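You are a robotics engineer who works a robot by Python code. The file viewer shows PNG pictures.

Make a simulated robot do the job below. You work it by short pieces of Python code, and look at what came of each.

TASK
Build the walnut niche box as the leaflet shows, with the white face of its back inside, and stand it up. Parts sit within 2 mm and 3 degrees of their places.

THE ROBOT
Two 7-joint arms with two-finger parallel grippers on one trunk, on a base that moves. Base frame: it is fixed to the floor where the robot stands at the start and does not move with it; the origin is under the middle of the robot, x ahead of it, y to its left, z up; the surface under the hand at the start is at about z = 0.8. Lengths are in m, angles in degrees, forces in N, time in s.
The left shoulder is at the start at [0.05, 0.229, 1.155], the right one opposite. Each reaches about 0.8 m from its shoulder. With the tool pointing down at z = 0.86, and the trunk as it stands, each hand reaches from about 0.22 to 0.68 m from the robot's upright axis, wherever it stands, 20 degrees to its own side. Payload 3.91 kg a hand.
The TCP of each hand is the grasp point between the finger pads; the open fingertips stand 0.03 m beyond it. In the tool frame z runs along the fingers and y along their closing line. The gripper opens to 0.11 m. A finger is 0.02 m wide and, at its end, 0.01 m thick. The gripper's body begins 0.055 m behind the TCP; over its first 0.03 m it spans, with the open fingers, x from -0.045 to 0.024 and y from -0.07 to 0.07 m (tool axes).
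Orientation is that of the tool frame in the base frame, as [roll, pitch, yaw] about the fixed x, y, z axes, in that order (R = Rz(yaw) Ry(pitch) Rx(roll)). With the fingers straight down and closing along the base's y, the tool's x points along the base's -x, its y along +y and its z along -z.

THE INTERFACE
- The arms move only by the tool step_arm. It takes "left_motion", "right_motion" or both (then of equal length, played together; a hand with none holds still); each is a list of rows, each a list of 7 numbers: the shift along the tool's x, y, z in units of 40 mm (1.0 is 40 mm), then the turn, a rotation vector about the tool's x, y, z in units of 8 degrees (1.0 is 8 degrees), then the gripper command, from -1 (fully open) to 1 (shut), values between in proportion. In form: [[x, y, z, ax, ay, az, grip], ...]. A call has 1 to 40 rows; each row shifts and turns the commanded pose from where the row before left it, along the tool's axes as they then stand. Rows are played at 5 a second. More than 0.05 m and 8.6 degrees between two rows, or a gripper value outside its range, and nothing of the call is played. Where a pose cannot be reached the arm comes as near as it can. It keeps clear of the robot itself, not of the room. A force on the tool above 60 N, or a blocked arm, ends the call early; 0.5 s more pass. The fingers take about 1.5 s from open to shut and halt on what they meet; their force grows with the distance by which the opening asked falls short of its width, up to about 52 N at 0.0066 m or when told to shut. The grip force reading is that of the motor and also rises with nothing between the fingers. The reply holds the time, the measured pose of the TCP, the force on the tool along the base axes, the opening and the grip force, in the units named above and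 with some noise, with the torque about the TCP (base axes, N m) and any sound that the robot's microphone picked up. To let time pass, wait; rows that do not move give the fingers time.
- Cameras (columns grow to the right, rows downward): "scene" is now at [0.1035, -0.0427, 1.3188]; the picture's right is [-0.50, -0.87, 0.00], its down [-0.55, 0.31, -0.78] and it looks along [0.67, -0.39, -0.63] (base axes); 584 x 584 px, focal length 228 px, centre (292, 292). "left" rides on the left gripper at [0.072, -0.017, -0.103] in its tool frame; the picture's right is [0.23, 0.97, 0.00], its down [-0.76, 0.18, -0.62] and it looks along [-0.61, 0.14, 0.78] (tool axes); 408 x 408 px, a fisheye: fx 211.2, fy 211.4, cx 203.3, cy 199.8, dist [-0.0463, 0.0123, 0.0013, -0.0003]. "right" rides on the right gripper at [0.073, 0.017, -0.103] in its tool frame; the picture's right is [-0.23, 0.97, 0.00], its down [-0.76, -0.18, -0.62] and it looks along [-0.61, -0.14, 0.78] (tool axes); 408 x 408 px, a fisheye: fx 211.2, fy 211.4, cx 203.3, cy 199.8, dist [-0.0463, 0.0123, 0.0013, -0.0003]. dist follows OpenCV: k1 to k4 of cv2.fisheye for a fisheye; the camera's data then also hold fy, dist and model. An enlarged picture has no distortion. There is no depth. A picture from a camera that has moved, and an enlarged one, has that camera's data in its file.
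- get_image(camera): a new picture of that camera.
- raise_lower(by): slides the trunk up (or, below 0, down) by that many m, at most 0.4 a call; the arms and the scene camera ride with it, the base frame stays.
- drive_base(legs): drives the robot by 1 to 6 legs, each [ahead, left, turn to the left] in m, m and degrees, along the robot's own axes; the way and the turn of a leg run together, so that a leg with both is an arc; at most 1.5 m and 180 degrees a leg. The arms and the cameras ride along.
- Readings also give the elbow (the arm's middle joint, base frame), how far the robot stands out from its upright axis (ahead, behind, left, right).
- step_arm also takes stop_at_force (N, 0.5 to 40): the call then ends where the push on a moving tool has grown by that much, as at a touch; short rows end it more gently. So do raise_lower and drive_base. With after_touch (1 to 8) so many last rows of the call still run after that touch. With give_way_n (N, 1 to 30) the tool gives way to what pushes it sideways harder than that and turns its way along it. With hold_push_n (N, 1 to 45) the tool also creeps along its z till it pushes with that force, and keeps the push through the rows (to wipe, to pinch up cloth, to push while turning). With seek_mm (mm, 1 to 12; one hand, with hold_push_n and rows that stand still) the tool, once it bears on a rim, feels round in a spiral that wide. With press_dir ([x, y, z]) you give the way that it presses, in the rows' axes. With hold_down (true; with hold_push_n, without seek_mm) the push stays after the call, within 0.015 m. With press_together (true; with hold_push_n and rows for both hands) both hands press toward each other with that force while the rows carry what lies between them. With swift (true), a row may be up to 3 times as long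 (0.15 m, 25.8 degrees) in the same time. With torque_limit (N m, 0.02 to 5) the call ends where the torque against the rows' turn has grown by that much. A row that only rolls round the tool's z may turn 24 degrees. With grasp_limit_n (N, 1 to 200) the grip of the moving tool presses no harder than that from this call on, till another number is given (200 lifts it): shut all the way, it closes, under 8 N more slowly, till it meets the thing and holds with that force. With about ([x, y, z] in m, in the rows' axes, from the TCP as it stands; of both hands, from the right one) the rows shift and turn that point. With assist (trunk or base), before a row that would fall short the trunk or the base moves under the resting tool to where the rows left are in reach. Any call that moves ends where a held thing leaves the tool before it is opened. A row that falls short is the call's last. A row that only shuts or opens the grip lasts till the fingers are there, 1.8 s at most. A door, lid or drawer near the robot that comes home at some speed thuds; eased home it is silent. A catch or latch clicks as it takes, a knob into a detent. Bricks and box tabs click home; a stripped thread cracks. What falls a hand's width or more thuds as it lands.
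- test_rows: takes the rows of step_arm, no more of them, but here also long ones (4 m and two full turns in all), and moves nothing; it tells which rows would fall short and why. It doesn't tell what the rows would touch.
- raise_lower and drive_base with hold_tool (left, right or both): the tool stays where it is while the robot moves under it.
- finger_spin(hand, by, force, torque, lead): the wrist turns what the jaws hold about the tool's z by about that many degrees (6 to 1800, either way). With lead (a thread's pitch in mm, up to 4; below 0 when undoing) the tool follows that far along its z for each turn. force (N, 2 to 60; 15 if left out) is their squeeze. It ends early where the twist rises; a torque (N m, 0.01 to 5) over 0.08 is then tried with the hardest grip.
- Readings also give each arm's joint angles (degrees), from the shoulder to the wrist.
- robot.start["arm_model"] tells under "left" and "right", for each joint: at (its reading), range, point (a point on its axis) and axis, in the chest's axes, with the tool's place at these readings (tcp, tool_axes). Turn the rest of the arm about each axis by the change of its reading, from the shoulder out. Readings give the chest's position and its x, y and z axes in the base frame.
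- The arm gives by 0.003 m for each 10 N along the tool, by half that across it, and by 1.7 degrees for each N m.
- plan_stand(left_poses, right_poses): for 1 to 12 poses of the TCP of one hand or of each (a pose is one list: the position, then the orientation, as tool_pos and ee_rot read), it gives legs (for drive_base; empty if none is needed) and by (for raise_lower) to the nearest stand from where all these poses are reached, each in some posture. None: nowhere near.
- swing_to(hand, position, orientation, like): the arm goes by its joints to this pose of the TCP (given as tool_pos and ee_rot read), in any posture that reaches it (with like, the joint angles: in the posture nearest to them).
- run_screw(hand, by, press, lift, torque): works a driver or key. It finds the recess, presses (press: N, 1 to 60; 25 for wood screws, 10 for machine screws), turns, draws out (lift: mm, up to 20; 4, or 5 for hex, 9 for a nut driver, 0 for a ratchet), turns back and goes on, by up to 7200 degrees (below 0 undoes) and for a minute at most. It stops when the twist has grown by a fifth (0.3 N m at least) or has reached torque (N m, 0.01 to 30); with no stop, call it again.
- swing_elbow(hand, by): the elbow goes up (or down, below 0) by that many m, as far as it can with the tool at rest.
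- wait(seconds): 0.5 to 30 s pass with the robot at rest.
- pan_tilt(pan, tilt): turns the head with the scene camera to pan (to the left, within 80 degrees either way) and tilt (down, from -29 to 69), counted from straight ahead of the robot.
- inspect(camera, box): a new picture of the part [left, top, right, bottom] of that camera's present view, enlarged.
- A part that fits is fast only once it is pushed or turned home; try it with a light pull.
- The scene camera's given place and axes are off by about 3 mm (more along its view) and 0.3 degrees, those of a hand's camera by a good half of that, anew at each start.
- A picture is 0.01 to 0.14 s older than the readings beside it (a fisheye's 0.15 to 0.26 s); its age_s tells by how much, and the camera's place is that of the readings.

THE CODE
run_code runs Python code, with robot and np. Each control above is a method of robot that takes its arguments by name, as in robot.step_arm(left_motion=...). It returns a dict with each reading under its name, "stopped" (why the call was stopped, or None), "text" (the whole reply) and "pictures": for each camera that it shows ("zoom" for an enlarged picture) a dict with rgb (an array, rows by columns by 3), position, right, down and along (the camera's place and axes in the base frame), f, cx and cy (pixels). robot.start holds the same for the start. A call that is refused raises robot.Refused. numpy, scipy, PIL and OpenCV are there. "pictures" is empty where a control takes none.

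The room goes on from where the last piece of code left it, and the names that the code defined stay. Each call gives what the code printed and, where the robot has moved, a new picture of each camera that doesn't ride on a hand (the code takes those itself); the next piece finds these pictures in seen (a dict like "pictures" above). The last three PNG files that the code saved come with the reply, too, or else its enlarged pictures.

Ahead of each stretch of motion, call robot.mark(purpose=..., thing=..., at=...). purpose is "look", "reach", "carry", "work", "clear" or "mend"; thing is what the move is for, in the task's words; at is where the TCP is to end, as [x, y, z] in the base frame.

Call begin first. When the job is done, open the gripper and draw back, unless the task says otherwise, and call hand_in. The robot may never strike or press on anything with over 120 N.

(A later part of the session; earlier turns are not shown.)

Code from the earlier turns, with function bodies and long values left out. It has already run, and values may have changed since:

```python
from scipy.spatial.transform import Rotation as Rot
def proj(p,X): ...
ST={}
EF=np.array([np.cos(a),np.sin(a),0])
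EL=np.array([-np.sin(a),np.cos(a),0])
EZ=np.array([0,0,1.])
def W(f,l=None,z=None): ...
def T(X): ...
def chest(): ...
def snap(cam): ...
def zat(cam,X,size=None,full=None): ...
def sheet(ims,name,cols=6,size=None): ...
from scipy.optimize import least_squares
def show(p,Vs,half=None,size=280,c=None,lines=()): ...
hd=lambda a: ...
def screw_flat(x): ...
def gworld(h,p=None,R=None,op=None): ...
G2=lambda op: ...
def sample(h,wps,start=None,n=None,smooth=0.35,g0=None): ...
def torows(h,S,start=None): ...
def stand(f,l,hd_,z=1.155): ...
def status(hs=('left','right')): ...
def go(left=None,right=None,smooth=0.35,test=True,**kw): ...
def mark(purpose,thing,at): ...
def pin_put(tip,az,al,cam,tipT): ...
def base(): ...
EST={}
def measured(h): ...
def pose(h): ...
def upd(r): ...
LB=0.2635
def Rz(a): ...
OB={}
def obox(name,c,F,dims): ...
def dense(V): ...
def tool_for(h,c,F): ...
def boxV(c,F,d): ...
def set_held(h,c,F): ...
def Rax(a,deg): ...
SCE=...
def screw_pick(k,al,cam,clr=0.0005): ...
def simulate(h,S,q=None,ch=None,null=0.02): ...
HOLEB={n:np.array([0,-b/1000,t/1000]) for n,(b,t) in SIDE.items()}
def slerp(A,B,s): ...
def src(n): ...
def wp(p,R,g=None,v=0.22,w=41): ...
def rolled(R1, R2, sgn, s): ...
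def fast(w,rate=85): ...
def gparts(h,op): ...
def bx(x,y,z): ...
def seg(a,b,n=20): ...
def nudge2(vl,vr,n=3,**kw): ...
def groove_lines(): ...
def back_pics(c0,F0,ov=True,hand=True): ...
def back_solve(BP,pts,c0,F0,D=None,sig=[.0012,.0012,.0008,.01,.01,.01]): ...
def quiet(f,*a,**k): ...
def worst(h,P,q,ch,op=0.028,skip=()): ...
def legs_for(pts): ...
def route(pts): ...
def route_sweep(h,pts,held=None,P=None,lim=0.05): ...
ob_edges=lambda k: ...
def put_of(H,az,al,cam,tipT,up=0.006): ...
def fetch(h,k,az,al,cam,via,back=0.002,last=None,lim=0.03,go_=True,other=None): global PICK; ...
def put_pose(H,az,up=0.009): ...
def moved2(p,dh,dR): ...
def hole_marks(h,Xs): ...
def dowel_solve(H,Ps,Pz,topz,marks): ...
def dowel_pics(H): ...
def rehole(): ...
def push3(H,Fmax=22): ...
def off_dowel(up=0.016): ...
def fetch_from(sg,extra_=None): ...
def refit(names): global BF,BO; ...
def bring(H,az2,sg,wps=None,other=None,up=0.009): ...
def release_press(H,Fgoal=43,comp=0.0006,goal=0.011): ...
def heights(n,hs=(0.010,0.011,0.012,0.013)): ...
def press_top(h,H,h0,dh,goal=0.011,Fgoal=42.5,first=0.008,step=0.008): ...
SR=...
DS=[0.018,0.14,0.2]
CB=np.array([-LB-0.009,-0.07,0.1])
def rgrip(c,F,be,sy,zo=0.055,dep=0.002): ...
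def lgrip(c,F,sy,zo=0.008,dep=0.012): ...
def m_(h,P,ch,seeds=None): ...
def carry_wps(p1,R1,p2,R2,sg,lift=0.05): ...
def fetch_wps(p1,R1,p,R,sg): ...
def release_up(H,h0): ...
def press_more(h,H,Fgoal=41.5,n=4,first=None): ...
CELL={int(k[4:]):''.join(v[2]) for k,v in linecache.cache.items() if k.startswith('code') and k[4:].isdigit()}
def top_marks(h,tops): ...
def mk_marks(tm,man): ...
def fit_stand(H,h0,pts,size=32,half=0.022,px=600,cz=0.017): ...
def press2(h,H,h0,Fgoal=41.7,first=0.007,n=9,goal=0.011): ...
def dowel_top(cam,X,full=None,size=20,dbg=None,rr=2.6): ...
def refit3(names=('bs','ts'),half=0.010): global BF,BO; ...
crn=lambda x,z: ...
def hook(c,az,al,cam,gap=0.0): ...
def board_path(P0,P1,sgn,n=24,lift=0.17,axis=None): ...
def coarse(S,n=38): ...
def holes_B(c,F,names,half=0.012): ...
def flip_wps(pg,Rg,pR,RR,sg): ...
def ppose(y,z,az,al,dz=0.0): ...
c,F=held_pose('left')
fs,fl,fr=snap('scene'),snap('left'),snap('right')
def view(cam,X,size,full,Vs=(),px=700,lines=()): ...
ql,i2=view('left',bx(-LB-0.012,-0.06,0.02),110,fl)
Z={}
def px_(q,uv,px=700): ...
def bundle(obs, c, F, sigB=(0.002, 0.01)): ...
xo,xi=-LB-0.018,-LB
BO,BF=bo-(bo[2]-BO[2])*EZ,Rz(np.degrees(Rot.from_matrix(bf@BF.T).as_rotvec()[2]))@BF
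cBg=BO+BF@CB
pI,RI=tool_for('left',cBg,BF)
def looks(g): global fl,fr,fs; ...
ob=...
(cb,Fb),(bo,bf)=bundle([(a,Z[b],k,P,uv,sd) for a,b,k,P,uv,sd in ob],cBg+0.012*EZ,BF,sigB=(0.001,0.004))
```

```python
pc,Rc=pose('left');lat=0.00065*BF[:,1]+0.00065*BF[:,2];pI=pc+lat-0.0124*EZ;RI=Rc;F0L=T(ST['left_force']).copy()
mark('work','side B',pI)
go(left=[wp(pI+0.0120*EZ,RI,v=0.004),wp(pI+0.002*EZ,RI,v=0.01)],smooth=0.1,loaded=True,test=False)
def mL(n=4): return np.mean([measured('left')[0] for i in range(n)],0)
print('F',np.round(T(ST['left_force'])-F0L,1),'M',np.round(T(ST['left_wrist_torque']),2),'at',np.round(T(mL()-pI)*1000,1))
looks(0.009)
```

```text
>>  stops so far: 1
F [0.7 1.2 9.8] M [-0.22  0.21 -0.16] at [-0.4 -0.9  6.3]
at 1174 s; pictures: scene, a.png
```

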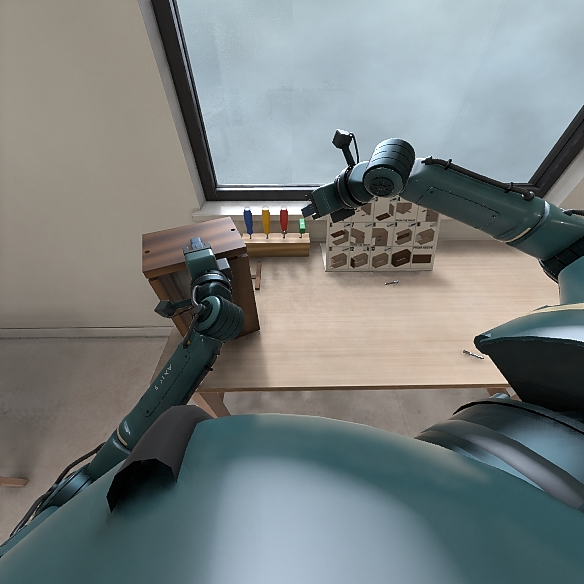

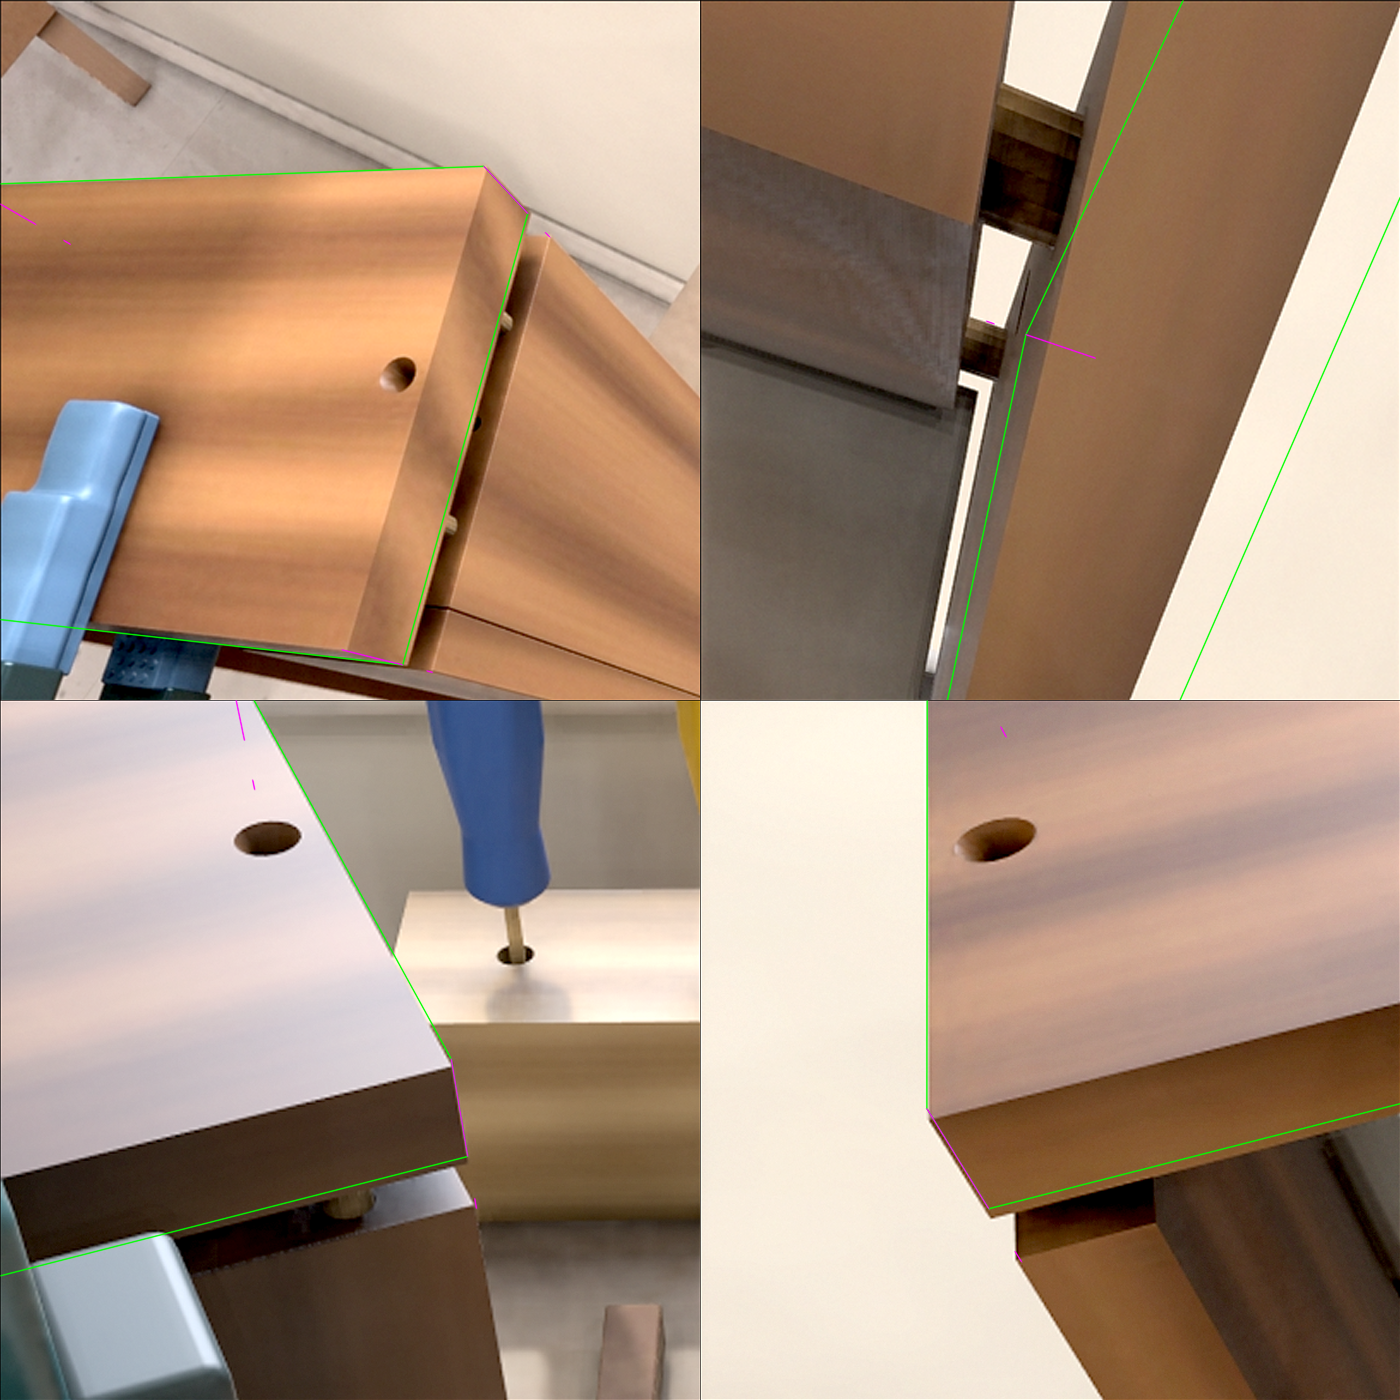

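```python
def gdist(pr,Rr,gr=0.003):
    G=np.vstack([pr+dense(V)@Rr.T for V in gparts('right',gr)]);L=np.vstack(gworld('left'));L=np.vstack([dense(V) for V in gworld('left')]);return np.linalg.norm(G[:,None]-L[None],axis=2).min()
for y,z,az,al in((-0.08,0.184,45,50),(-0.08,0.184,55,50),(-0.08,0.184,65,55),(-0.08,0.184,55,40),(-0.07,0.014,60,40),(-0.07,0.014,60,50),(-0.06,0.014,70,45)):
    pP,RP=ppose(y,z,az,al);S=sample('right',[wp(pP+0.04*EZ,RP),wp(pP,RP)]);s=simulate('right',S,None,chest())
    print(y,z,az,al,'d %.0f'%(gdist(pP,RP)*1000),'m',round(s['margin']),np.round(s['q'][-1]).astype(int).tolist(),robot.test_rows(right_motion=torows('right',S))['text'][:110])
```

```text
-0.08 0.184 45 50 d 18 m 27 [77, 38, -71, 109, 48, -68, -132] every row is in reach
-0.08 0.184 55 50 d 29 m 25 [77, 41, -71, 107, 57, -60, -146] every row is in reach
-0.08 0.184 65 55 d 40 m 11 [75, 45, -70, 106, 66, -48, -161] every row is in reach
-0.08 0.184 55 40 d 30 m 21 [82, 36, -72, 100, 66, -69, -151] every row is in reach
-0.07 0.014 60 40 d 22 m 26 [86, 10, -77, 81, 63, -68, -145] every row is in reach
-0.07 0.014 60 50 d 3 m 27 [82, 14, -77, 90, 51, -61, -139] every row is in reach
-0.06 0.014 70 45 d 12 m 13 [85, 13, -77, 81, 68, -58, -159] every row is in reach
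at 1174 s; pictures: scene
```

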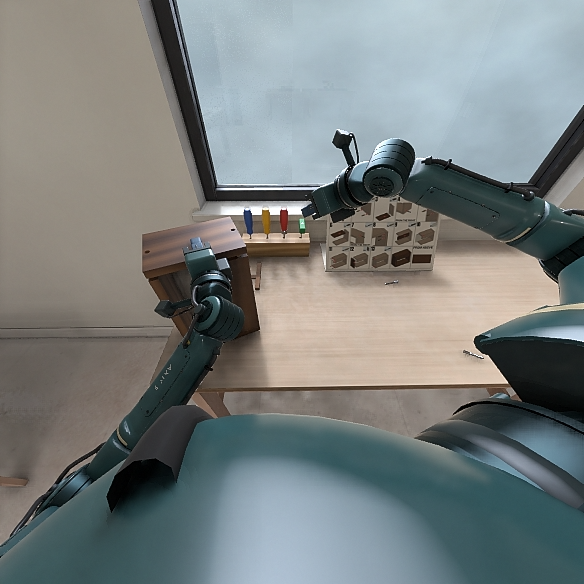

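```python
pP,RP=ppose(-0.08,0.18,58,45);F0R=T(ST['right_force']).copy()
mark('work','side B',pP)
go(right=[wp(pP+0.04*EZ-0.03*hd(58),RP),wp(pP+0.02*EZ,RP,v=0.1),wp(pP+0.004*EZ,RP,v=0.03)],loaded=True);print(np.round(T(ST['right_force']),1),np.round(T(measured('right')[0]-pP)*1000,1))
def press_both(GL,GRt,n=7,cL=0.00042,cR=0.0006,mx=0.011):
    for i in range(n):
        FL,FR=T(ST['left_force']),T(ST['right_force'])
        if abs(FL[2]-GL)<2.5 and abs(FR[2]-GRt)<2.5: break
        v=[]
        for F_,G,c_ in((FL,GL,cL),(FR,GRt,cR)):
            lat=np.array([F_[0],F_[1],0])*0.0002*(np.hypot(F_[0],F_[1])>3);v.append(W(lat)-float(np.clip((G-F_[2])*c_,-0.02,mx))*EZ)
        nudge2(*v,n=3);print('L',np.round(T(ST['left_force']),1),'M',np.round(T(ST['left_wrist_torque']),2),'at',np.round(T(mL(2)-pI)*1000,1),'| R',np.round(T(ST['right_force']),1),'at',np.round(T(measured('right')[0]-pP)*1000,1))
        if ST['stopped']: break
press_both(51,51);looks(0.003)
```

```text
>>  stops so far: 1
[ 0.7 -0.6  6.7] [-1.7 -2.4  7.1]
>>  stops so far: 1
L [ 4.4  3.  21.8] M [-0.18  0.68 -0.04] at [-1.  -0.6  4.3] | R [ 0.1  0.7 18.6] at [-2.4 -1.4  4.4]
>>  stops so far: 1
L [ 5.1  3.2 38.7] M [-0.26  1.15  0.12] at [-1.4 -0.7  2.4] | R [ 2.3  0.7 28.2] at [-3.4 -1.7  2.5]
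>>  stops so far: 1
L [ 6.3  2.1 45.2] M [-0.3   1.37  0.14] at [-0.8 -0.9  0.7] | R [ 3.2 -0.6 43. ] at [-4.3 -1.7  1.4]
>>  stops so far: 1
L [ 5.9 -0.  48.2] M [-0.4   1.59  0.33] at [-0.5 -0.7  0.2] | R [ 0.9  0.9 47.9] at [-3.9 -2.  -0.2]
>>  stops so far: 1
L [ 3.7  0.6 47.1] M [-0.39  1.5   0.26] at [-0.6 -0.3 -0.6] | R [ 0.4  0.7 49.3] at [-3.9 -1.7 -0.8]
>>  stops so far: 1
L [ 0.7  1.6 49. ] M [-0.35  1.57  0.1 ] at [-1.  -0.2 -0.1] | R [ 5.5  1.5 47.8] at [-3.3 -1.7  0.1]
>>  stops so far: 1
L [-0.9  2.1 51. ] M [-0.38  1.61  0.18] at [-1.  -0.2 -0.4] | R [ 1.6  1.  51. ] at [-4.3 -1.8 -1.3]
at 1181 s; pictures: scene, a.png
```

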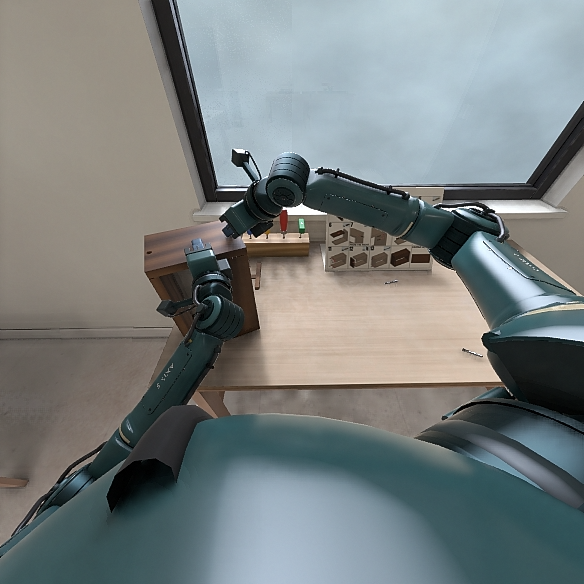

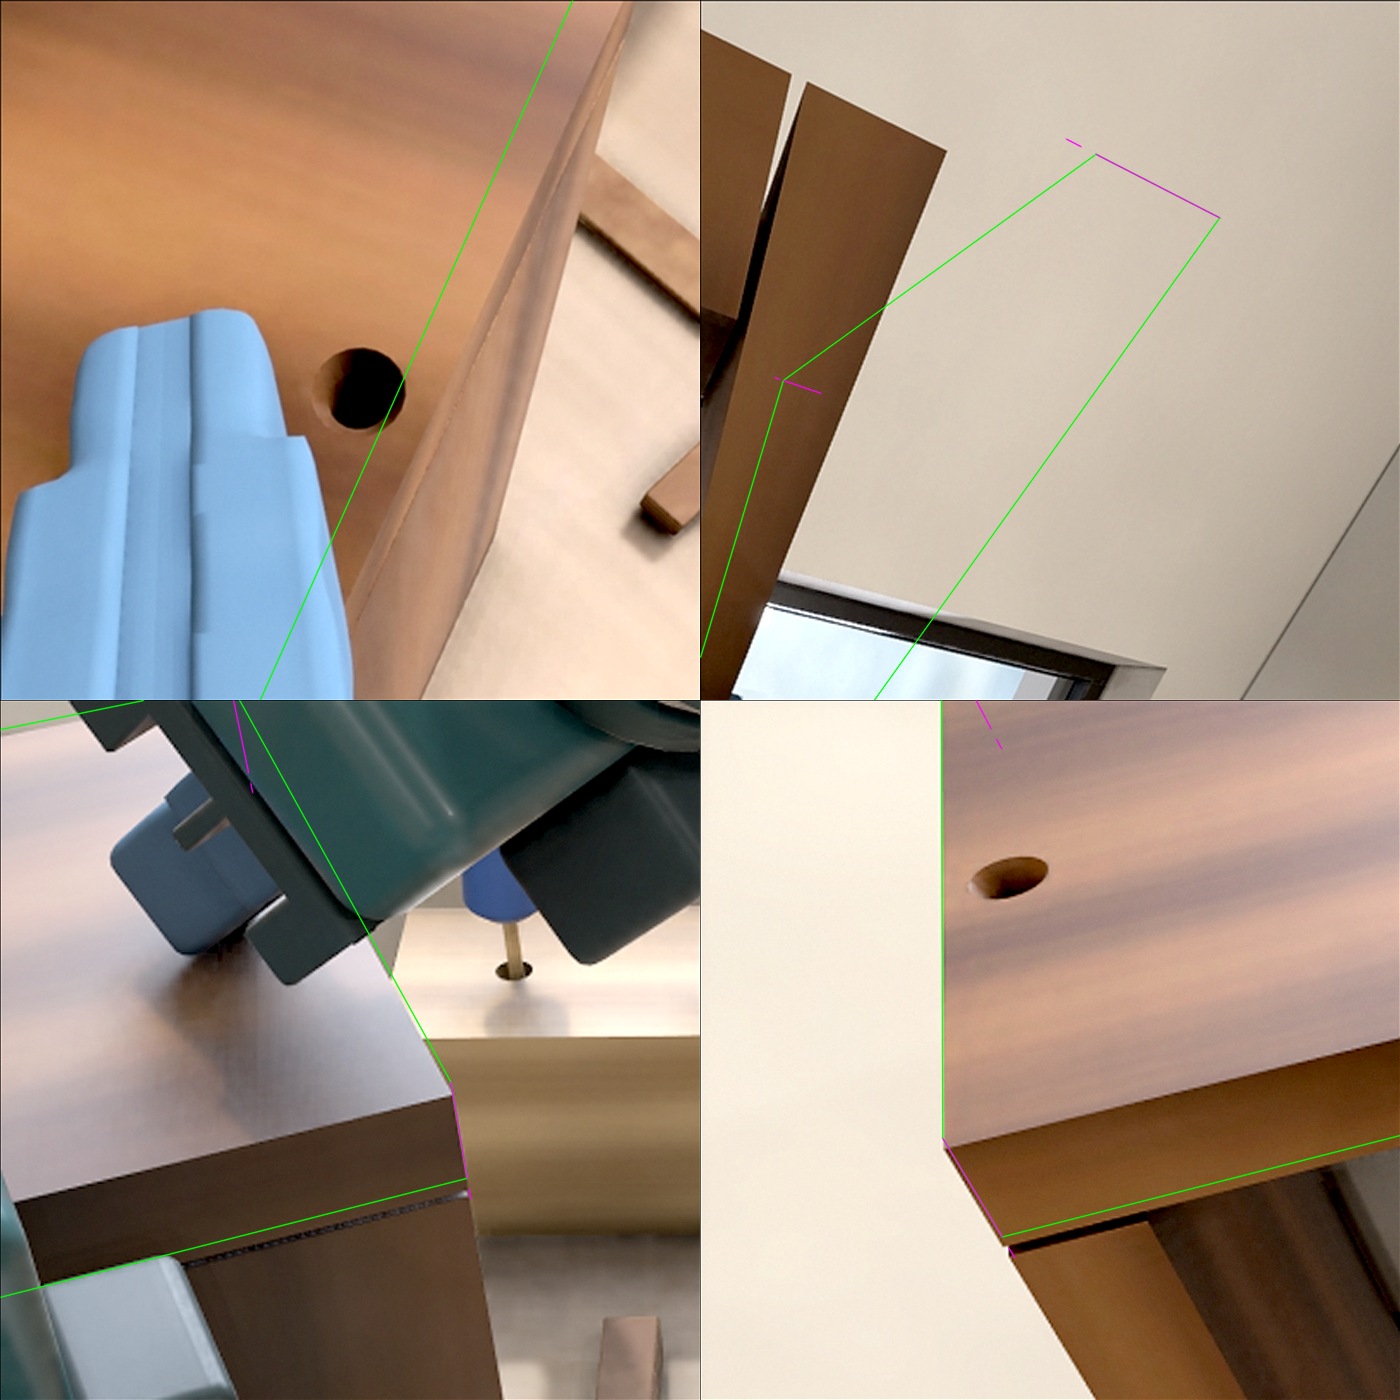

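```python
def asmeas(fn):
    sv={k:EST[k] for k in('left','right')}
    for k in sv: EST[k]=measured(k)
    try: return fn()
    finally: EST.update(sv)
Lg=asmeas(lambda:np.vstack([dense(V) for V in gworld('left')]))
def gdist(pr,Rr,gr=0.003):
    G=np.vstack([pr+dense(V)@Rr.T for V in gparts('right',gr)]);return np.linalg.norm(G[:,None]-Lg[None],axis=2).min()
pm=measured('right')[0]
for y,az,al in((-0.068,60,38),(-0.068,60,33),(-0.055,60,35),(-0.068,70,35)):
    pQ,RQ=ppose(y,0.020,az,al);pM,RM=ppose(-0.04,0.10,az,al,0.035)
    wr=[wp(pm+0.002*EZ,RP,v=0.07),wp(pm+0.03*EZ+0.01*BF[:,1],RP,v=0.12),wp(pM,RM),wp(pQ+0.025*EZ,RQ),wp(pQ+0.004*EZ,RQ,v=0.06),wp(pQ-0.012*EZ,RQ,v=0.03)]
    S=sample('right',wr);s=simulate('right',S,None,chest());print(y,az,al,'m',round(s['margin']),np.round(s['q'][-1]).astype(int).tolist(),[round(gdist(p_,R_)*1000) for p_,R_,g in S],robot.test_rows(right_motion=torows('right',S))['text'][:120])
```

```text
-0.068 60 38 m 14 [89, 10, -82, 78, 68, -64, -147] [14, 18, 26, 33, 36, 34, 33, 42, 35, 36, 33, 28, 23, 19, 17] every row is in reach
-0.068 60 33 m 12 [91, 7, -82, 72, 73, -68, -151] [14, 18, 27, 33, 36, 34, 33, 42, 42, 43, 40, 36, 30, 26, 24] every row is in reach
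-0.055 60 35 m 13 [90, 7, -82, 71, 72, -66, -152] [14, 18, 26, 33, 36, 34, 34, 45, 46, 48, 41, 33, 28, 24, 23] every row is in reach
-0.068 70 35 m 1 [90, 9, -82, 73, 78, -64, -164] [14, 18, 26, 33, 37, 34, 32, 42, 40, 36, 31, 27, 23, 21, 20] every row is in reach
at 1181 s; pictures: scene
```

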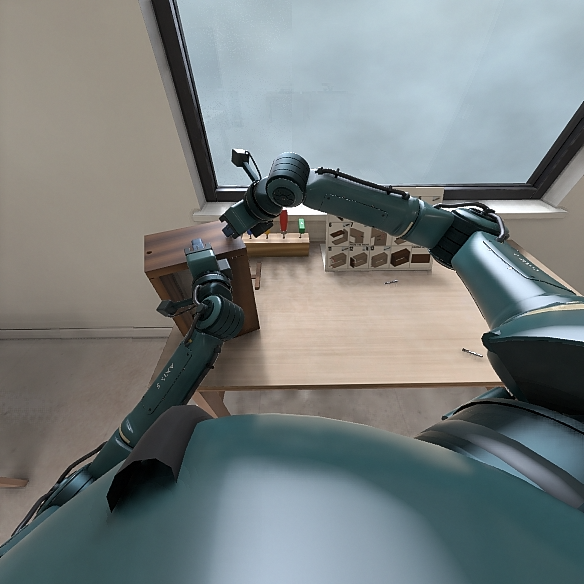

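```python
pQ,RQ=ppose(-0.06,0.020,60,35);pM,RM=ppose(-0.04,0.10,60,35,0.035)
wr=[wp(pm+0.002*EZ,RP,v=0.07),wp(pm+0.03*EZ+0.01*BF[:,1],RP,v=0.12),wp(pM,RM),wp(pQ+0.025*EZ,RQ),wp(pQ+0.004*EZ,RQ,v=0.06),wp(pQ-0.012*EZ,RQ,v=0.03)]
mark('work','side B',pQ);go(right=wr,loaded=True);print(np.round(T(ST['left_force']),1),np.round(T(ST['right_force']),1),np.round(T(measured('right')[0]-pQ)*1000,1))
pP,RP=pQ,RQ
if not ST['stopped']: press_both(49,51,n=5)
def looks2():
    global fs,fl,fr
    fs,fl,fr=snap('scene'),snap('left'),snap('right');ims=[]
    def f():
        for k,cam,X,sz,fu in(('l','left',bx(-LB,-0.12,0.02),120,snap('left')),('l2','left',bx(-LB,-0.01,0.06),90,snap('left')),('s1','scene',bx(-LB-0.005,-0.13,0.18),30,fs),('s2','scene',bx(-LB-0.005,-0.13,0.015),30,fs)):
            Z[k],a=view(cam,X,sz,fu,px=600);ims.append(a)
    asmeas(f);sheet(ims,'a.png',cols=2)
looks2()
```

```text
>>  stops so far: 1
[-7.   3.2 52.8] [ 2.3  1.6 15.9] [-6.3 -2.4  0.4]
>>  stops so far: 1
L [ 1.   2.2 47.9] M [-0.57  1.38  0.19] at [-1.2 -0.2 -0.9] | R [-0.4  0.5 33.9] at [-6.3 -2.2  0.5]
>>  stops so far: 1
L [ 5.5  2.1 50.1] M [-0.68  1.49  0.24] at [-1.3 -0.  -1.1] | R [ 0.8 -1.2 47.4] at [-6.2 -1.9 -0.8]
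>>  stops so far: 1
L [ 3.6  3.4 47.9] M [-0.67  1.41  0.16] at [-1.3 -0.  -1.1] | R [ 0.5 -2.2 51. ] at [-6.1 -2.7 -0.8]
at 1187 s; pictures: scene, a.png
```

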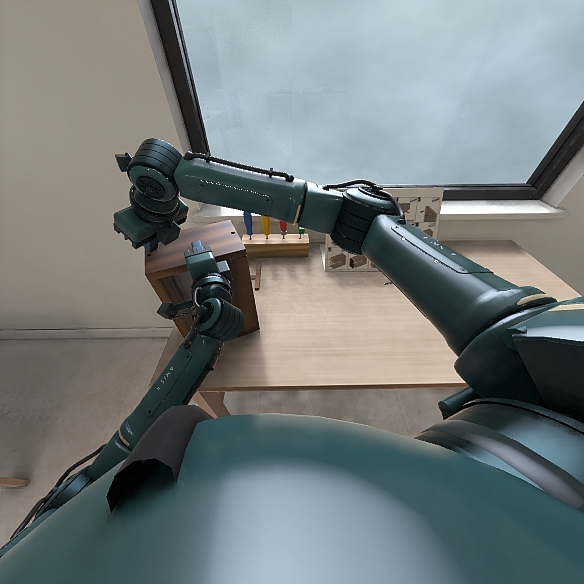

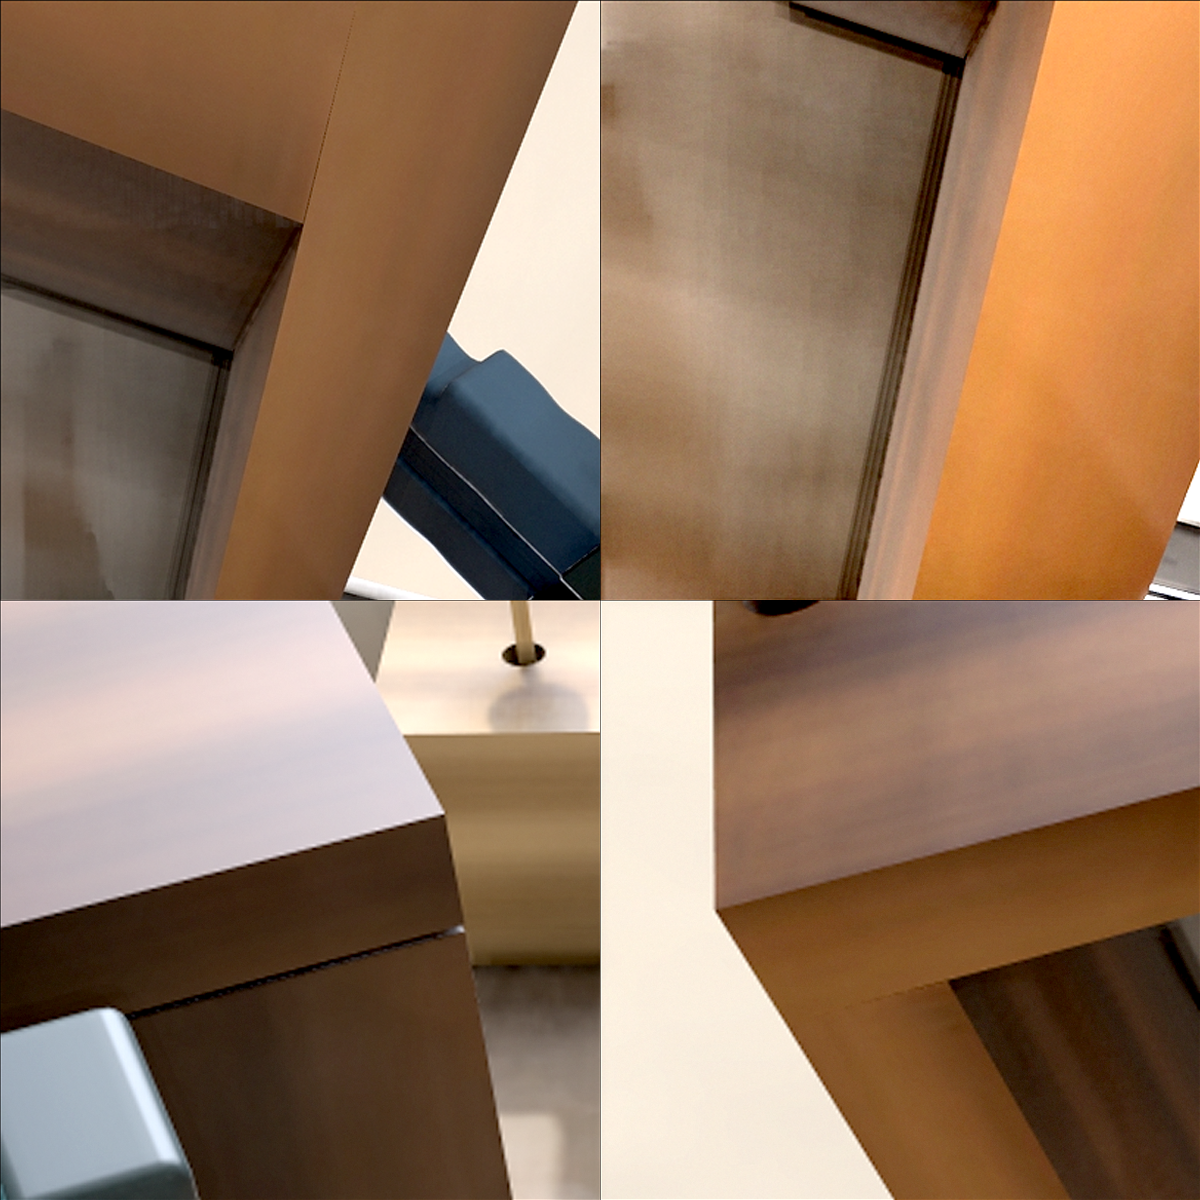

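```python
pm=measured('right')[0];pT2,RT2=ppose(-0.083,0.187,60,42);pM,RM=ppose(-0.04,0.10,60,37,0.035);cor=0.003*EF+0.001*EL
wr=[wp(pm+cor+0.002*EZ,RQ,v=0.07),wp(pm+cor+0.028*EZ+0.008*BF[:,1],RQ,v=0.12),wp(pM,RM),wp(pT2+cor+0.025*EZ,RT2),wp(pT2+cor+0.005*EZ,RT2,v=0.06),wp(pT2+cor-0.014*EZ,RT2,v=0.03)]
S=sample('right',wr);print([round(gdist(p_,R_)*1000) for p_,R_,g in S]);pc,Rc=pose('left')
mark('work','side B',pT2);go(right=wr,left=[wp(pc,Rc@Rax([0,0,1],2.0),w=1.0)],loaded=True);print(np.round(T(ST['left_force']),1),np.round(T(ST['left_wrist_torque']),2),np.round(T(ST['right_force']),1),np.round(T(measured('right')[0]-pT2)*1000,1))
pP,RP=pT2,RT2
if not ST['stopped']: press_both(54.5,54.5,n=5,cR=0.00062)
looks2()
```

```text
[9, 14, 26, 42, 45, 48, 34, 31, 43, 47, 43, 40, 38, 34, 33]
>>  stops so far: 1
[-4.1  0.3 49.3] [-1.17  1.17  0.04] [ 3.2  2.7 18.1] [-1.2 -1.1  0.1]
>>  stops so far: 1
L [ 1.6  1.5 50.8] M [-1.11  1.37  0.  ] at [-0.5  0.1 -1. ] | R [-0.9 -1.1 33.8] at [-1.1 -1.1 -1.5]
>>  stops so far: 1
L [ 4.2  1.5 51.2] M [-1.07  1.37  0.07] at [-0.8 -1.2 -1.2] | R [-0.   0.3 49. ] at [-3.2 -0.4 -1.6]
>>  stops so far: 1
L [ 1.6  3.2 54.8] M [-1.07  1.52  0.06] at [-0.8 -1.2 -1.2] | R [ 0.1  0.4 53.3] at [-3.1 -0.3 -1.6]
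at 1193 s; pictures: scene, a.png
```

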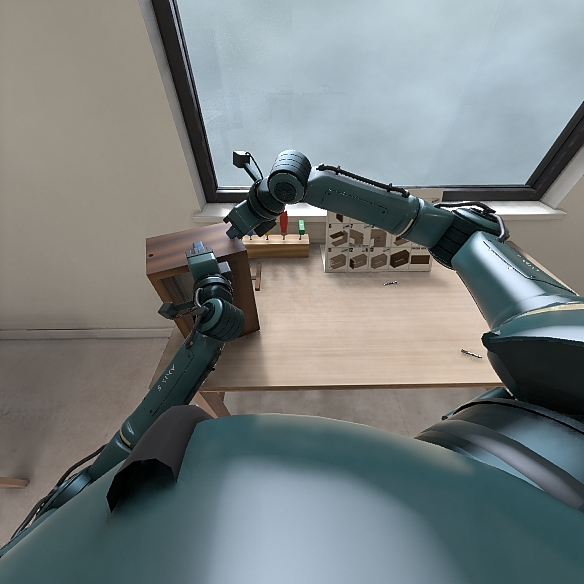

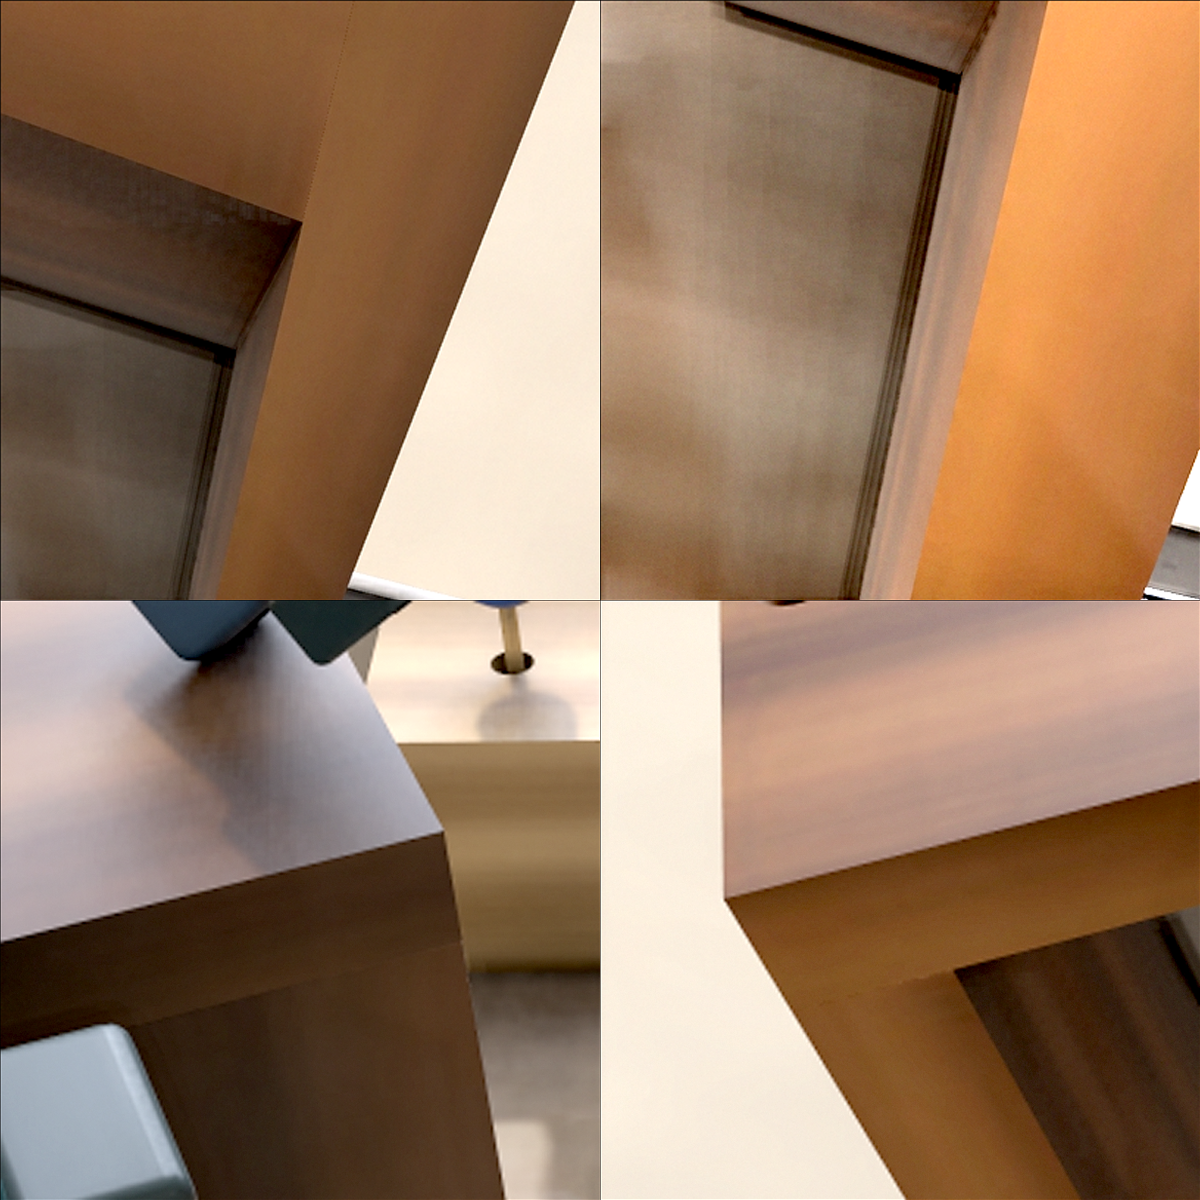

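```python
for k in (187,188): print('#',k);print(CELL[k][-1400:])
print(CELL[189][:420])
fs=snap('scene');dbg=[];SX={}
for k in(1,3):
    a,b=SCE[k];m=T((a+b)/2);az=np.degrees(np.arctan2(*T(b-a)[[1,0]]));q=zat('scene',(a+b)/2,size=48,full=fs);x0=np.array([*(T(a)+0.025*T(hd(az)))[:2],az]);SX[k]=(q,x0)
    dbg.append(show(q,[screw_flat(x0)],size=500))
sheet(dbg,'a.png');print({k:np.round(v[1],4) for k,v in SX.items()})
```

```text
# 187
bo=H-bf@[0.018,-0.065,0.191];put_box(bo,bf,['A','bot','top'])
a=onz(p4,407,286,ZT+0.005);print(T(a));SCE[4]=(a,a+hd(84.7)*0.05-0.0015*EZ)
ps_,Rs_,tipS,dS=screw_pick(4,30,-1);p1,R1=pose('right')
wr=[wp(p1-0.095*R1[:,2],R1,v=0.15),wp(ps_+0.075*EZ+0.02*EF,Rs_,G2(0.03)),wp(ps_+0.014*EZ,Rs_,v=0.12)]
s=check('right',wr+[wp(ps_,Rs_)],lim=0.05);print(np.round(s['q'][::3]).astype(int).tolist());q_=s['q'][-1]
for az2 in(110,135):
    p2,R2=pin_put(H+0.009*EZ,az2,30,-1,tipS);pm_=W(0.80,0.10,1.02)
    for sg in(1,):
        w=[wp(ps_+0.06*EZ,Rs_,v=0.12),wp(pm_,rolled(Rs_,R2,sg,0.35)),wp(p2+W(0.06,-0.07,0.02),rolled(Rs_,R2,sg,0.8)),wp(p2+0.02*EZ,R2),wp(p2,R2)]
        s=check('right',w,start=(ps_,Rs_),q=q_,g0=1,lim=0.04,held=[box(-.004,.004,-.004,.004,-.004,.004)+tipS-0.004*dS],skip=('table',));print(np.round(s['q'][::4]).astype(int).tolist(),blocked('right',(p2,R2),H))

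# 188
mark('reach','screw',ps_)
go(right=wr);upd(robot.wait(seconds=0.5));status(['right'])
a,b=SCE[4];d=(b-a)/np.linalg.norm(b-a);pz=zat('right',(a+b)/2,size=110);ps=zat('scene',(a+b)/2,size=48)
clean();sheet([show(q,[lathe(a,d,SPROF)],half=q['rgb'].shape[0]/2,size=600,c=[q['rgb'].shape[0]/2]*2) for q in(pz,ps)],'a.png')

k2=408/600;X=onz(pz,271*k2,229*k2,a[2]);o,dr=ray(pz,271*k2,229*k2);off=(a-o)-dr*((a-o)@dr);print(np.round(T(off)*1000,2));shift_est('right',off,0.0005**2)
go(right=[wp(ps_,Rs_,v=0.04)],smooth=0.2);print(np.round(T(ST['right_force']),1));grip('right',None,grasp_limit_n=200);status(['right'])
assert 0.004<ST['right_grip_width']<0.0095
p1,R1=pose('right');tipS=R1.T@(a+0.05*d-p1);tipS[1]=0;dS=R1.T@d
R2=tilt(135,60,1);R2=
{1: array([   0.5822,   -0.543 , -115.269 ]), 3: array([  0.876 ,  -0.4038, 101.5018])}
at 1193 s; pictures: a.png
```

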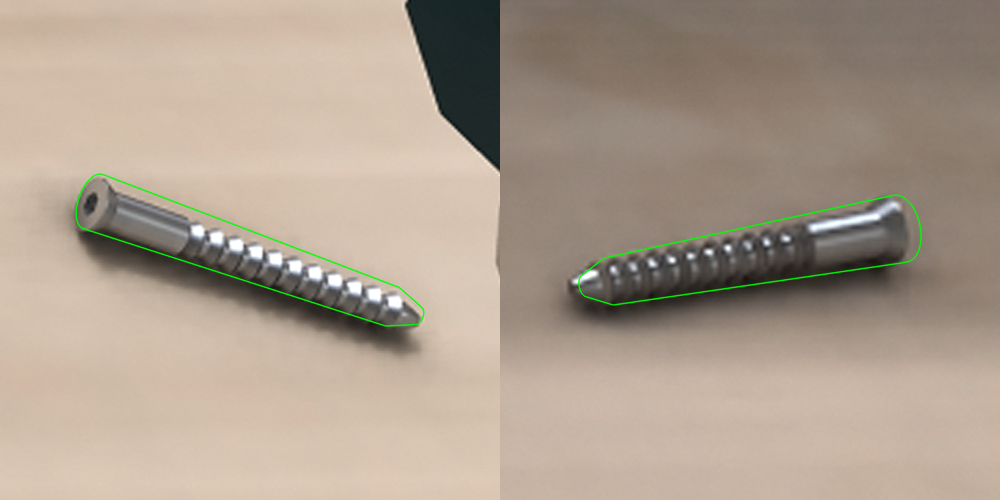

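```python
a,b=SCE[3];d_=(b-a)/np.linalg.norm(b-a);SCE[3]=(a+0.0015*d_,b+0.0015*d_)
HS={n:bx(xo,HOLEB[n][1],HOLEB[n][2]) for n in('bs','ts')};print({k:np.round(T(v),4).tolist() for k,v in HS.items()})
for n in list(OB):
    if n.startswith('d_'): OB.pop(n)
obox('xB',BO+BF@CB,BF,DS);ch=chest()
for al in(30,40,45):
    for k in(1,3): print('pick',k,al,m_('right',screw_pick(k,al,-1)[:2],ch))
    tipS=screw_pick(3,al,-1)[2]
    for n in('bs','ts'):
        for az in(45,60,75,90):
            p_,R_=pin_put(HS[n]-0.022*EZ,az,al,-1,tipS);print('   put',n,az,'gap to left %.0f'%(gdist(p_,R_,0.012)*1000),m_('right',(p_,R_),ch))
```

```text
{'bs': [0.6555, 0.2667, 1.0995], 'ts': [0.7396, 0.1049, 1.0995]}
pick 1 30 41 [26, 85, -67, 87, -113, 73, -31]
pick 3 30 none
   put bs 45 gap to left 3 35 [88, 12, -91, 97, 32, -65, -104]
   put bs 60 gap to left 2 42 [87, 19, -90, 97, 40, -48, -121]
   put bs 75 gap to left 3 43 [78, 22, -77, 92, -121, 42, 23]
   put bs 90 gap to left 5 44 [76, 21, -72, 83, -92, 42, -15]
   put ts 45 gap to left 20 33 [86, 44, -88, 111, 38, -51, -118]
   put ts 60 gap to left 43 38 [66, 44, -62, 106, -124, 48, 23]
   put ts 75 gap to left 63 47 [66, 45, -60, 97, -96, 45, -11]
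   put ts 90 gap to left 66 60 [68, 41, -59, 84, -73, 54, -40]
pick 1 40 32 [39, 79, -81, 84, -119, 83, -27]
pick 3 40 none
   put bs 45 gap to left 4 33 [92, 10, -89, 91, 47, -66, -113]
   put bs 60 gap to left 5 39 [93, 16, -91, 92, 58, -52, -130]
   put bs 75 gap to left 6 41 [85, 19, -81, 87, -109, 49, 19]
   put bs 90 gap to left 11 40 [82, 18, -76, 79, -90, 51, -12]
   put ts 45 gap to left 31 38 [92, 41, -90, 106, 55, -56, -127]
   put ts 60 gap to left 49 42 [77, 43, -71, 101, -114, 55, 22]
   put ts 75 gap to left 63 50 [75, 42, -66, 93, -95, 55, -7]
   put ts 90 gap to left 66 54 [77, 39, -66, 82, -76, 60, -34]
pick 1 45 28 [45, 76, -88, 82, -120, 86, -25]
pick 3 45 none
   put bs 45 gap to left 9 31 [94, 9, -90, 88, 56, -67, -116]
   put bs 60 gap to left 13 37 [95, 14, -91, 88, 65, -55, -135]
   put bs 75 gap to left 3 39 [88, 16, -83, 84, -104, 53, 17]
   put bs 90 gap to left 18 38 [86, 16, -78, 76, -88, 55, -11]
   put ts 45 gap to left 31 41 [89, 39, -83, 102, -120, 63, 46]
   put ts 60 gap to left 52 45 [82, 41, -74, 98, -109, 59, 21]
   put ts 75 gap to left 63 53 [79, 40, -69, 91, -93, 59, -6]
   put ts 90 gap to left 66 51 [80, 38, -69, 80, -78, 64, -31]
at 1193 s; pictures: none, as the robot has not moved
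```

```python
PLh=measured('left');print(base(),chest()[0]);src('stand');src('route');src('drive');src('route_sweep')
Rk=np.stack([EL,np.cross(-EZ,EL),-EZ],1);KC=W(1.0755,-0.072,0.9245)
SR2=SR+[[105,68,-120,42,105,-85,120],[60,60,-70,40,60,-60,-60],[60,60,-70,40,-120,60,100]]
for M3 in((0.2765,-0.049,54),(0.2765,-0.09,48)):
  for z in(1.235,1.19):
    ch=stand(*M3,z=z);print('==',M3,z,'left',m_('left',PLh,ch,[ST['left_joint angles']]),'key',m_('right',(KC+0.004*EZ,Rk),ch,SR2),'key up',m_('right',(KC+0.085*EZ,Rk),ch,SR2))
    for al in(30,45):
        print('  pick',al,[m_('right',screw_pick(k,al,-1)[:2],ch,SR2) for k in(1,3)])
    print('  drive',[m_('right',(HS[n]+dz*EZ,Rk),ch,SR2) for n in('bs','ts') for dz in(0.121,0.165)])
ch=stand(0.2765,-0.049,54,z=1.235)
for al in(45,50):
    tipS=screw_pick(3,al,-1)[2]
    for az in(80,90,100,110,120):
        p_,R_=pin_put(HS['bs']-0.022*EZ,az,al,-1,tipS);print('   put bs',al,az,'gap to left %.0f'%(gdist(p_,R_,0.012)*1000),m_('right',(p_,R_),ch))
```

```text
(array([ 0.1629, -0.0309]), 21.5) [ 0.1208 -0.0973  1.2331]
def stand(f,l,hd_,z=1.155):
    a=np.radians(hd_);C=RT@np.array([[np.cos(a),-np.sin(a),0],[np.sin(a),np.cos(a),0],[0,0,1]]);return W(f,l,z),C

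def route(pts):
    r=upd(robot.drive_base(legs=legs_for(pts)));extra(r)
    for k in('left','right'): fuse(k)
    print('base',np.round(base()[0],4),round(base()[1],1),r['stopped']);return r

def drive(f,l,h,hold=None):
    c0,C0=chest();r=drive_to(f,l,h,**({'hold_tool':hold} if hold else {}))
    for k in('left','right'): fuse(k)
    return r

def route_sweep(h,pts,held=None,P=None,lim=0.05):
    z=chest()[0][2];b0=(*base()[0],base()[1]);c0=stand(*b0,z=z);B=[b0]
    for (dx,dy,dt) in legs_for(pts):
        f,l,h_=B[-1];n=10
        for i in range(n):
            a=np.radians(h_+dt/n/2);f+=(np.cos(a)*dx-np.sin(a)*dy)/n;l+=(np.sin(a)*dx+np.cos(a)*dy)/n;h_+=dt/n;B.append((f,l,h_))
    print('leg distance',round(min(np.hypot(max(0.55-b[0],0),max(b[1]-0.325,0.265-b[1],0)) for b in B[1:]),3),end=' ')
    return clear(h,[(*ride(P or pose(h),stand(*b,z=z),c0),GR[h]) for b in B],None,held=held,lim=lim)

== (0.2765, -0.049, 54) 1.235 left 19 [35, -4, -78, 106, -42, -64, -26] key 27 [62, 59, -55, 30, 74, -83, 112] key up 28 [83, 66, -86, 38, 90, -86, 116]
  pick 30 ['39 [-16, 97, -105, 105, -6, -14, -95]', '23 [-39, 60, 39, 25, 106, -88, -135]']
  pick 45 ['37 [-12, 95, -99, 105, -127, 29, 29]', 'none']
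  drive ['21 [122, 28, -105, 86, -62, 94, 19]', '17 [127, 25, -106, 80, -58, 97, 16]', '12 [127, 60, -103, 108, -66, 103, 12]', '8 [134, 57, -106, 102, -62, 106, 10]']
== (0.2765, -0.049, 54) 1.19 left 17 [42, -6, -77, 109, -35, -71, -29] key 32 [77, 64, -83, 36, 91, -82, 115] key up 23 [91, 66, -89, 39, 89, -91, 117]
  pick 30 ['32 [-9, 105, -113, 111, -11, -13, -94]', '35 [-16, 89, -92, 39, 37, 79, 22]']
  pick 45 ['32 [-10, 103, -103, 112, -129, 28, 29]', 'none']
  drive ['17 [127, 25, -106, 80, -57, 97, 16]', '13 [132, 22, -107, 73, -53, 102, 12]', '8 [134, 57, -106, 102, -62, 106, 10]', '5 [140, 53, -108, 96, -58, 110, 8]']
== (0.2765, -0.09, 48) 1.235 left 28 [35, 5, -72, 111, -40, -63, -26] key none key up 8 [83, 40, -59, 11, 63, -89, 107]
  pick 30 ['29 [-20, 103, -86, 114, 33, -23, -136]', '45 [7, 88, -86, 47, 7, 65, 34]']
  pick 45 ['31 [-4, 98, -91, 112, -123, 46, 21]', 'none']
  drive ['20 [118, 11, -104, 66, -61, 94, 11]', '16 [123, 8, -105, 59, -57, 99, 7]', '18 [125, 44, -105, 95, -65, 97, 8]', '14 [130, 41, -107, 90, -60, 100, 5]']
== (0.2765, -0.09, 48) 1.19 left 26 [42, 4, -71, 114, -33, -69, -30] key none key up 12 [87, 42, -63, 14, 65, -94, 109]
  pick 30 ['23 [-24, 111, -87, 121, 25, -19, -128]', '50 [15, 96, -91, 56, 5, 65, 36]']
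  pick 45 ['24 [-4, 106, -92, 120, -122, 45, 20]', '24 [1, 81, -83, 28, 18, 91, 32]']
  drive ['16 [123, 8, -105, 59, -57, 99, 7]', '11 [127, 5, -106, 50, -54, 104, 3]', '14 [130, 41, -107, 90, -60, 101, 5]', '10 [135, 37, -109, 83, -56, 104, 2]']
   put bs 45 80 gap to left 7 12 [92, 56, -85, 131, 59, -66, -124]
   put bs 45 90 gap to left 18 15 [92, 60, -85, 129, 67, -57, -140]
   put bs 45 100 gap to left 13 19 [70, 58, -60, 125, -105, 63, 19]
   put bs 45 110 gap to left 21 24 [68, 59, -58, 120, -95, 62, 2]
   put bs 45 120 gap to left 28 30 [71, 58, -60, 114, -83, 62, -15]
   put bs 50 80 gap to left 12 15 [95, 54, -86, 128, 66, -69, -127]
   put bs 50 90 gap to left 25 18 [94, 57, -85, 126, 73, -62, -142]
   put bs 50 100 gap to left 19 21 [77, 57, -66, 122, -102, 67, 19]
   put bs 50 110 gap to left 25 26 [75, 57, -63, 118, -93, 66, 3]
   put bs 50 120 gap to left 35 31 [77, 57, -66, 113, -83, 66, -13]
at 1193 s; pictures: none, as the robot has not moved
```

```python
ch=chest();pm,Rm_=measured('right');q0=np.array(ST['right_joint angles'],float)
for z in(1.233,1.19,1.15):
    c2=stand(*base()[0],base()[1],z=z);print(z,'pick 3',[m_('right',screw_pick(3,al,-1)[:2],c2,SR2) for al in(15,22,30)],'left',m_('left',PLh,c2,[ST['left_joint angles']]))
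def to_pick(p1,R1,p,R,sg,zt=1.0):
    f=(lambda t:slerp(R1,R,t)) if sg==0 else (lambda t:rolled(R1,R,sg,t))
    return fast([wp(p1+0.03*EZ,R1,v=0.12),wp(np.r_[(0.7*p1+0.3*p)[:2],p1[2]+0.02],f(0.25)),wp(np.r_[(0.15*p1+0.85*p)[:2],zt-0.06],f(0.88)),wp(p+0.05*EZ,R,G2(0.03))],80)+[wp(p+0.012*EZ,R,v=0.1)]
def to_put(p1,R1,p,R,sg):
    f=(lambda t:slerp(R1,R,t)) if sg==0 else (lambda t:rolled(R1,R,sg,t));out=-0.06*R[:,2]*[1,1,0]
    return [wp(p1+0.05*EZ,R1,v=0.15)]+fast([wp(np.r_[(0.8*p1+0.2*p)[:2],1.02],f(0.25)),wp(np.r_[(0.3*p1+0.7*p)[:2],p[2]+0.04],f(0.75)),wp(p+0.04*EZ+out,f(0.98))],80)+[wp(p+0.015*EZ,R,v=0.12),wp(p,R,v=0.06)]
def sh(s): return 'e%.0f m%.0f q2max %.0f %s'%(s['err']*1000,s['margin'],s['q'][:,1].max(),np.round(s['q'][-1]).astype(int).tolist())
for cam in(-1,1):
  for al in(45,):
    p,R,tipS,dS=screw_pick(1,al,cam)
    for sg in(1,-1):
        S=sample('right',to_pick(pm,Rm_,p,R,sg),start=(pm,Rm_));s=simulate('right',S,q0,ch);print('cam',cam,'al',al,'sg',sg,len(S),sh(s))
        if s['err']>0.002: continue
        for az in(90,110):
            p2,R2=pin_put(HS['bs']+0.009*EZ,az,al,cam,tipS)
            for sg2 in(1,-1):
                S2=sample('right',to_put(p,R,p2,R2,sg2),start=(p,R));s2=simulate('right',S2,s['q'][-1],ch);print('     put',az,sg2,len(S2),sh(s2),'gap %.0f'%(gdist(p2-0.031*EZ,R2,0.012)*1000))
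```

```text
1.233 pick 3 ['none', 'none', 'none'] left 29 [36, 7, -60, 104, -46, -74, -24]
1.19 pick 3 ['none', 'none', 'none'] left 28 [40, 6, -59, 107, -42, -78, -29]
1.15 pick 3 ['none', 'none', 'none'] left 27 [45, 5, -58, 109, -37, -82, -33]
cam -1 al 45 sg 1 23 e284 m0 q2max 81 [92, 70, -147, 84, 76, -74, -172]
cam -1 al 45 sg -1 21 e150 m0 q2max 83 [92, 70, -147, 84, 76, -74, -172]
cam 1 al 45 sg 1 21 e0 m15 q2max 84 [50, 78, -94, 84, 61, -87, -25]
     put 90 1 27 e708 m0 q2max 85 [107, -2, -138, 33, 164, -80, 172] gap 4
     put 90 -1 26 e0 m5 q2max 87 [86, 14, -72, 75, 90, -61, -11] gap 4
     put 110 1 26 e571 m0 q2max 83 [99, -9, -128, 13, 164, -92, 172] gap 24
     put 110 -1 26 e0 m1 q2max 85 [87, 9, -69, 56, 107, -71, -44] gap 24
cam 1 al 45 sg -1 21 e733 m0 q2max 84 [56, 78, -101, 84, 63, -86, -24]
at 1193 s; pictures: none, as the robot has not moved
```

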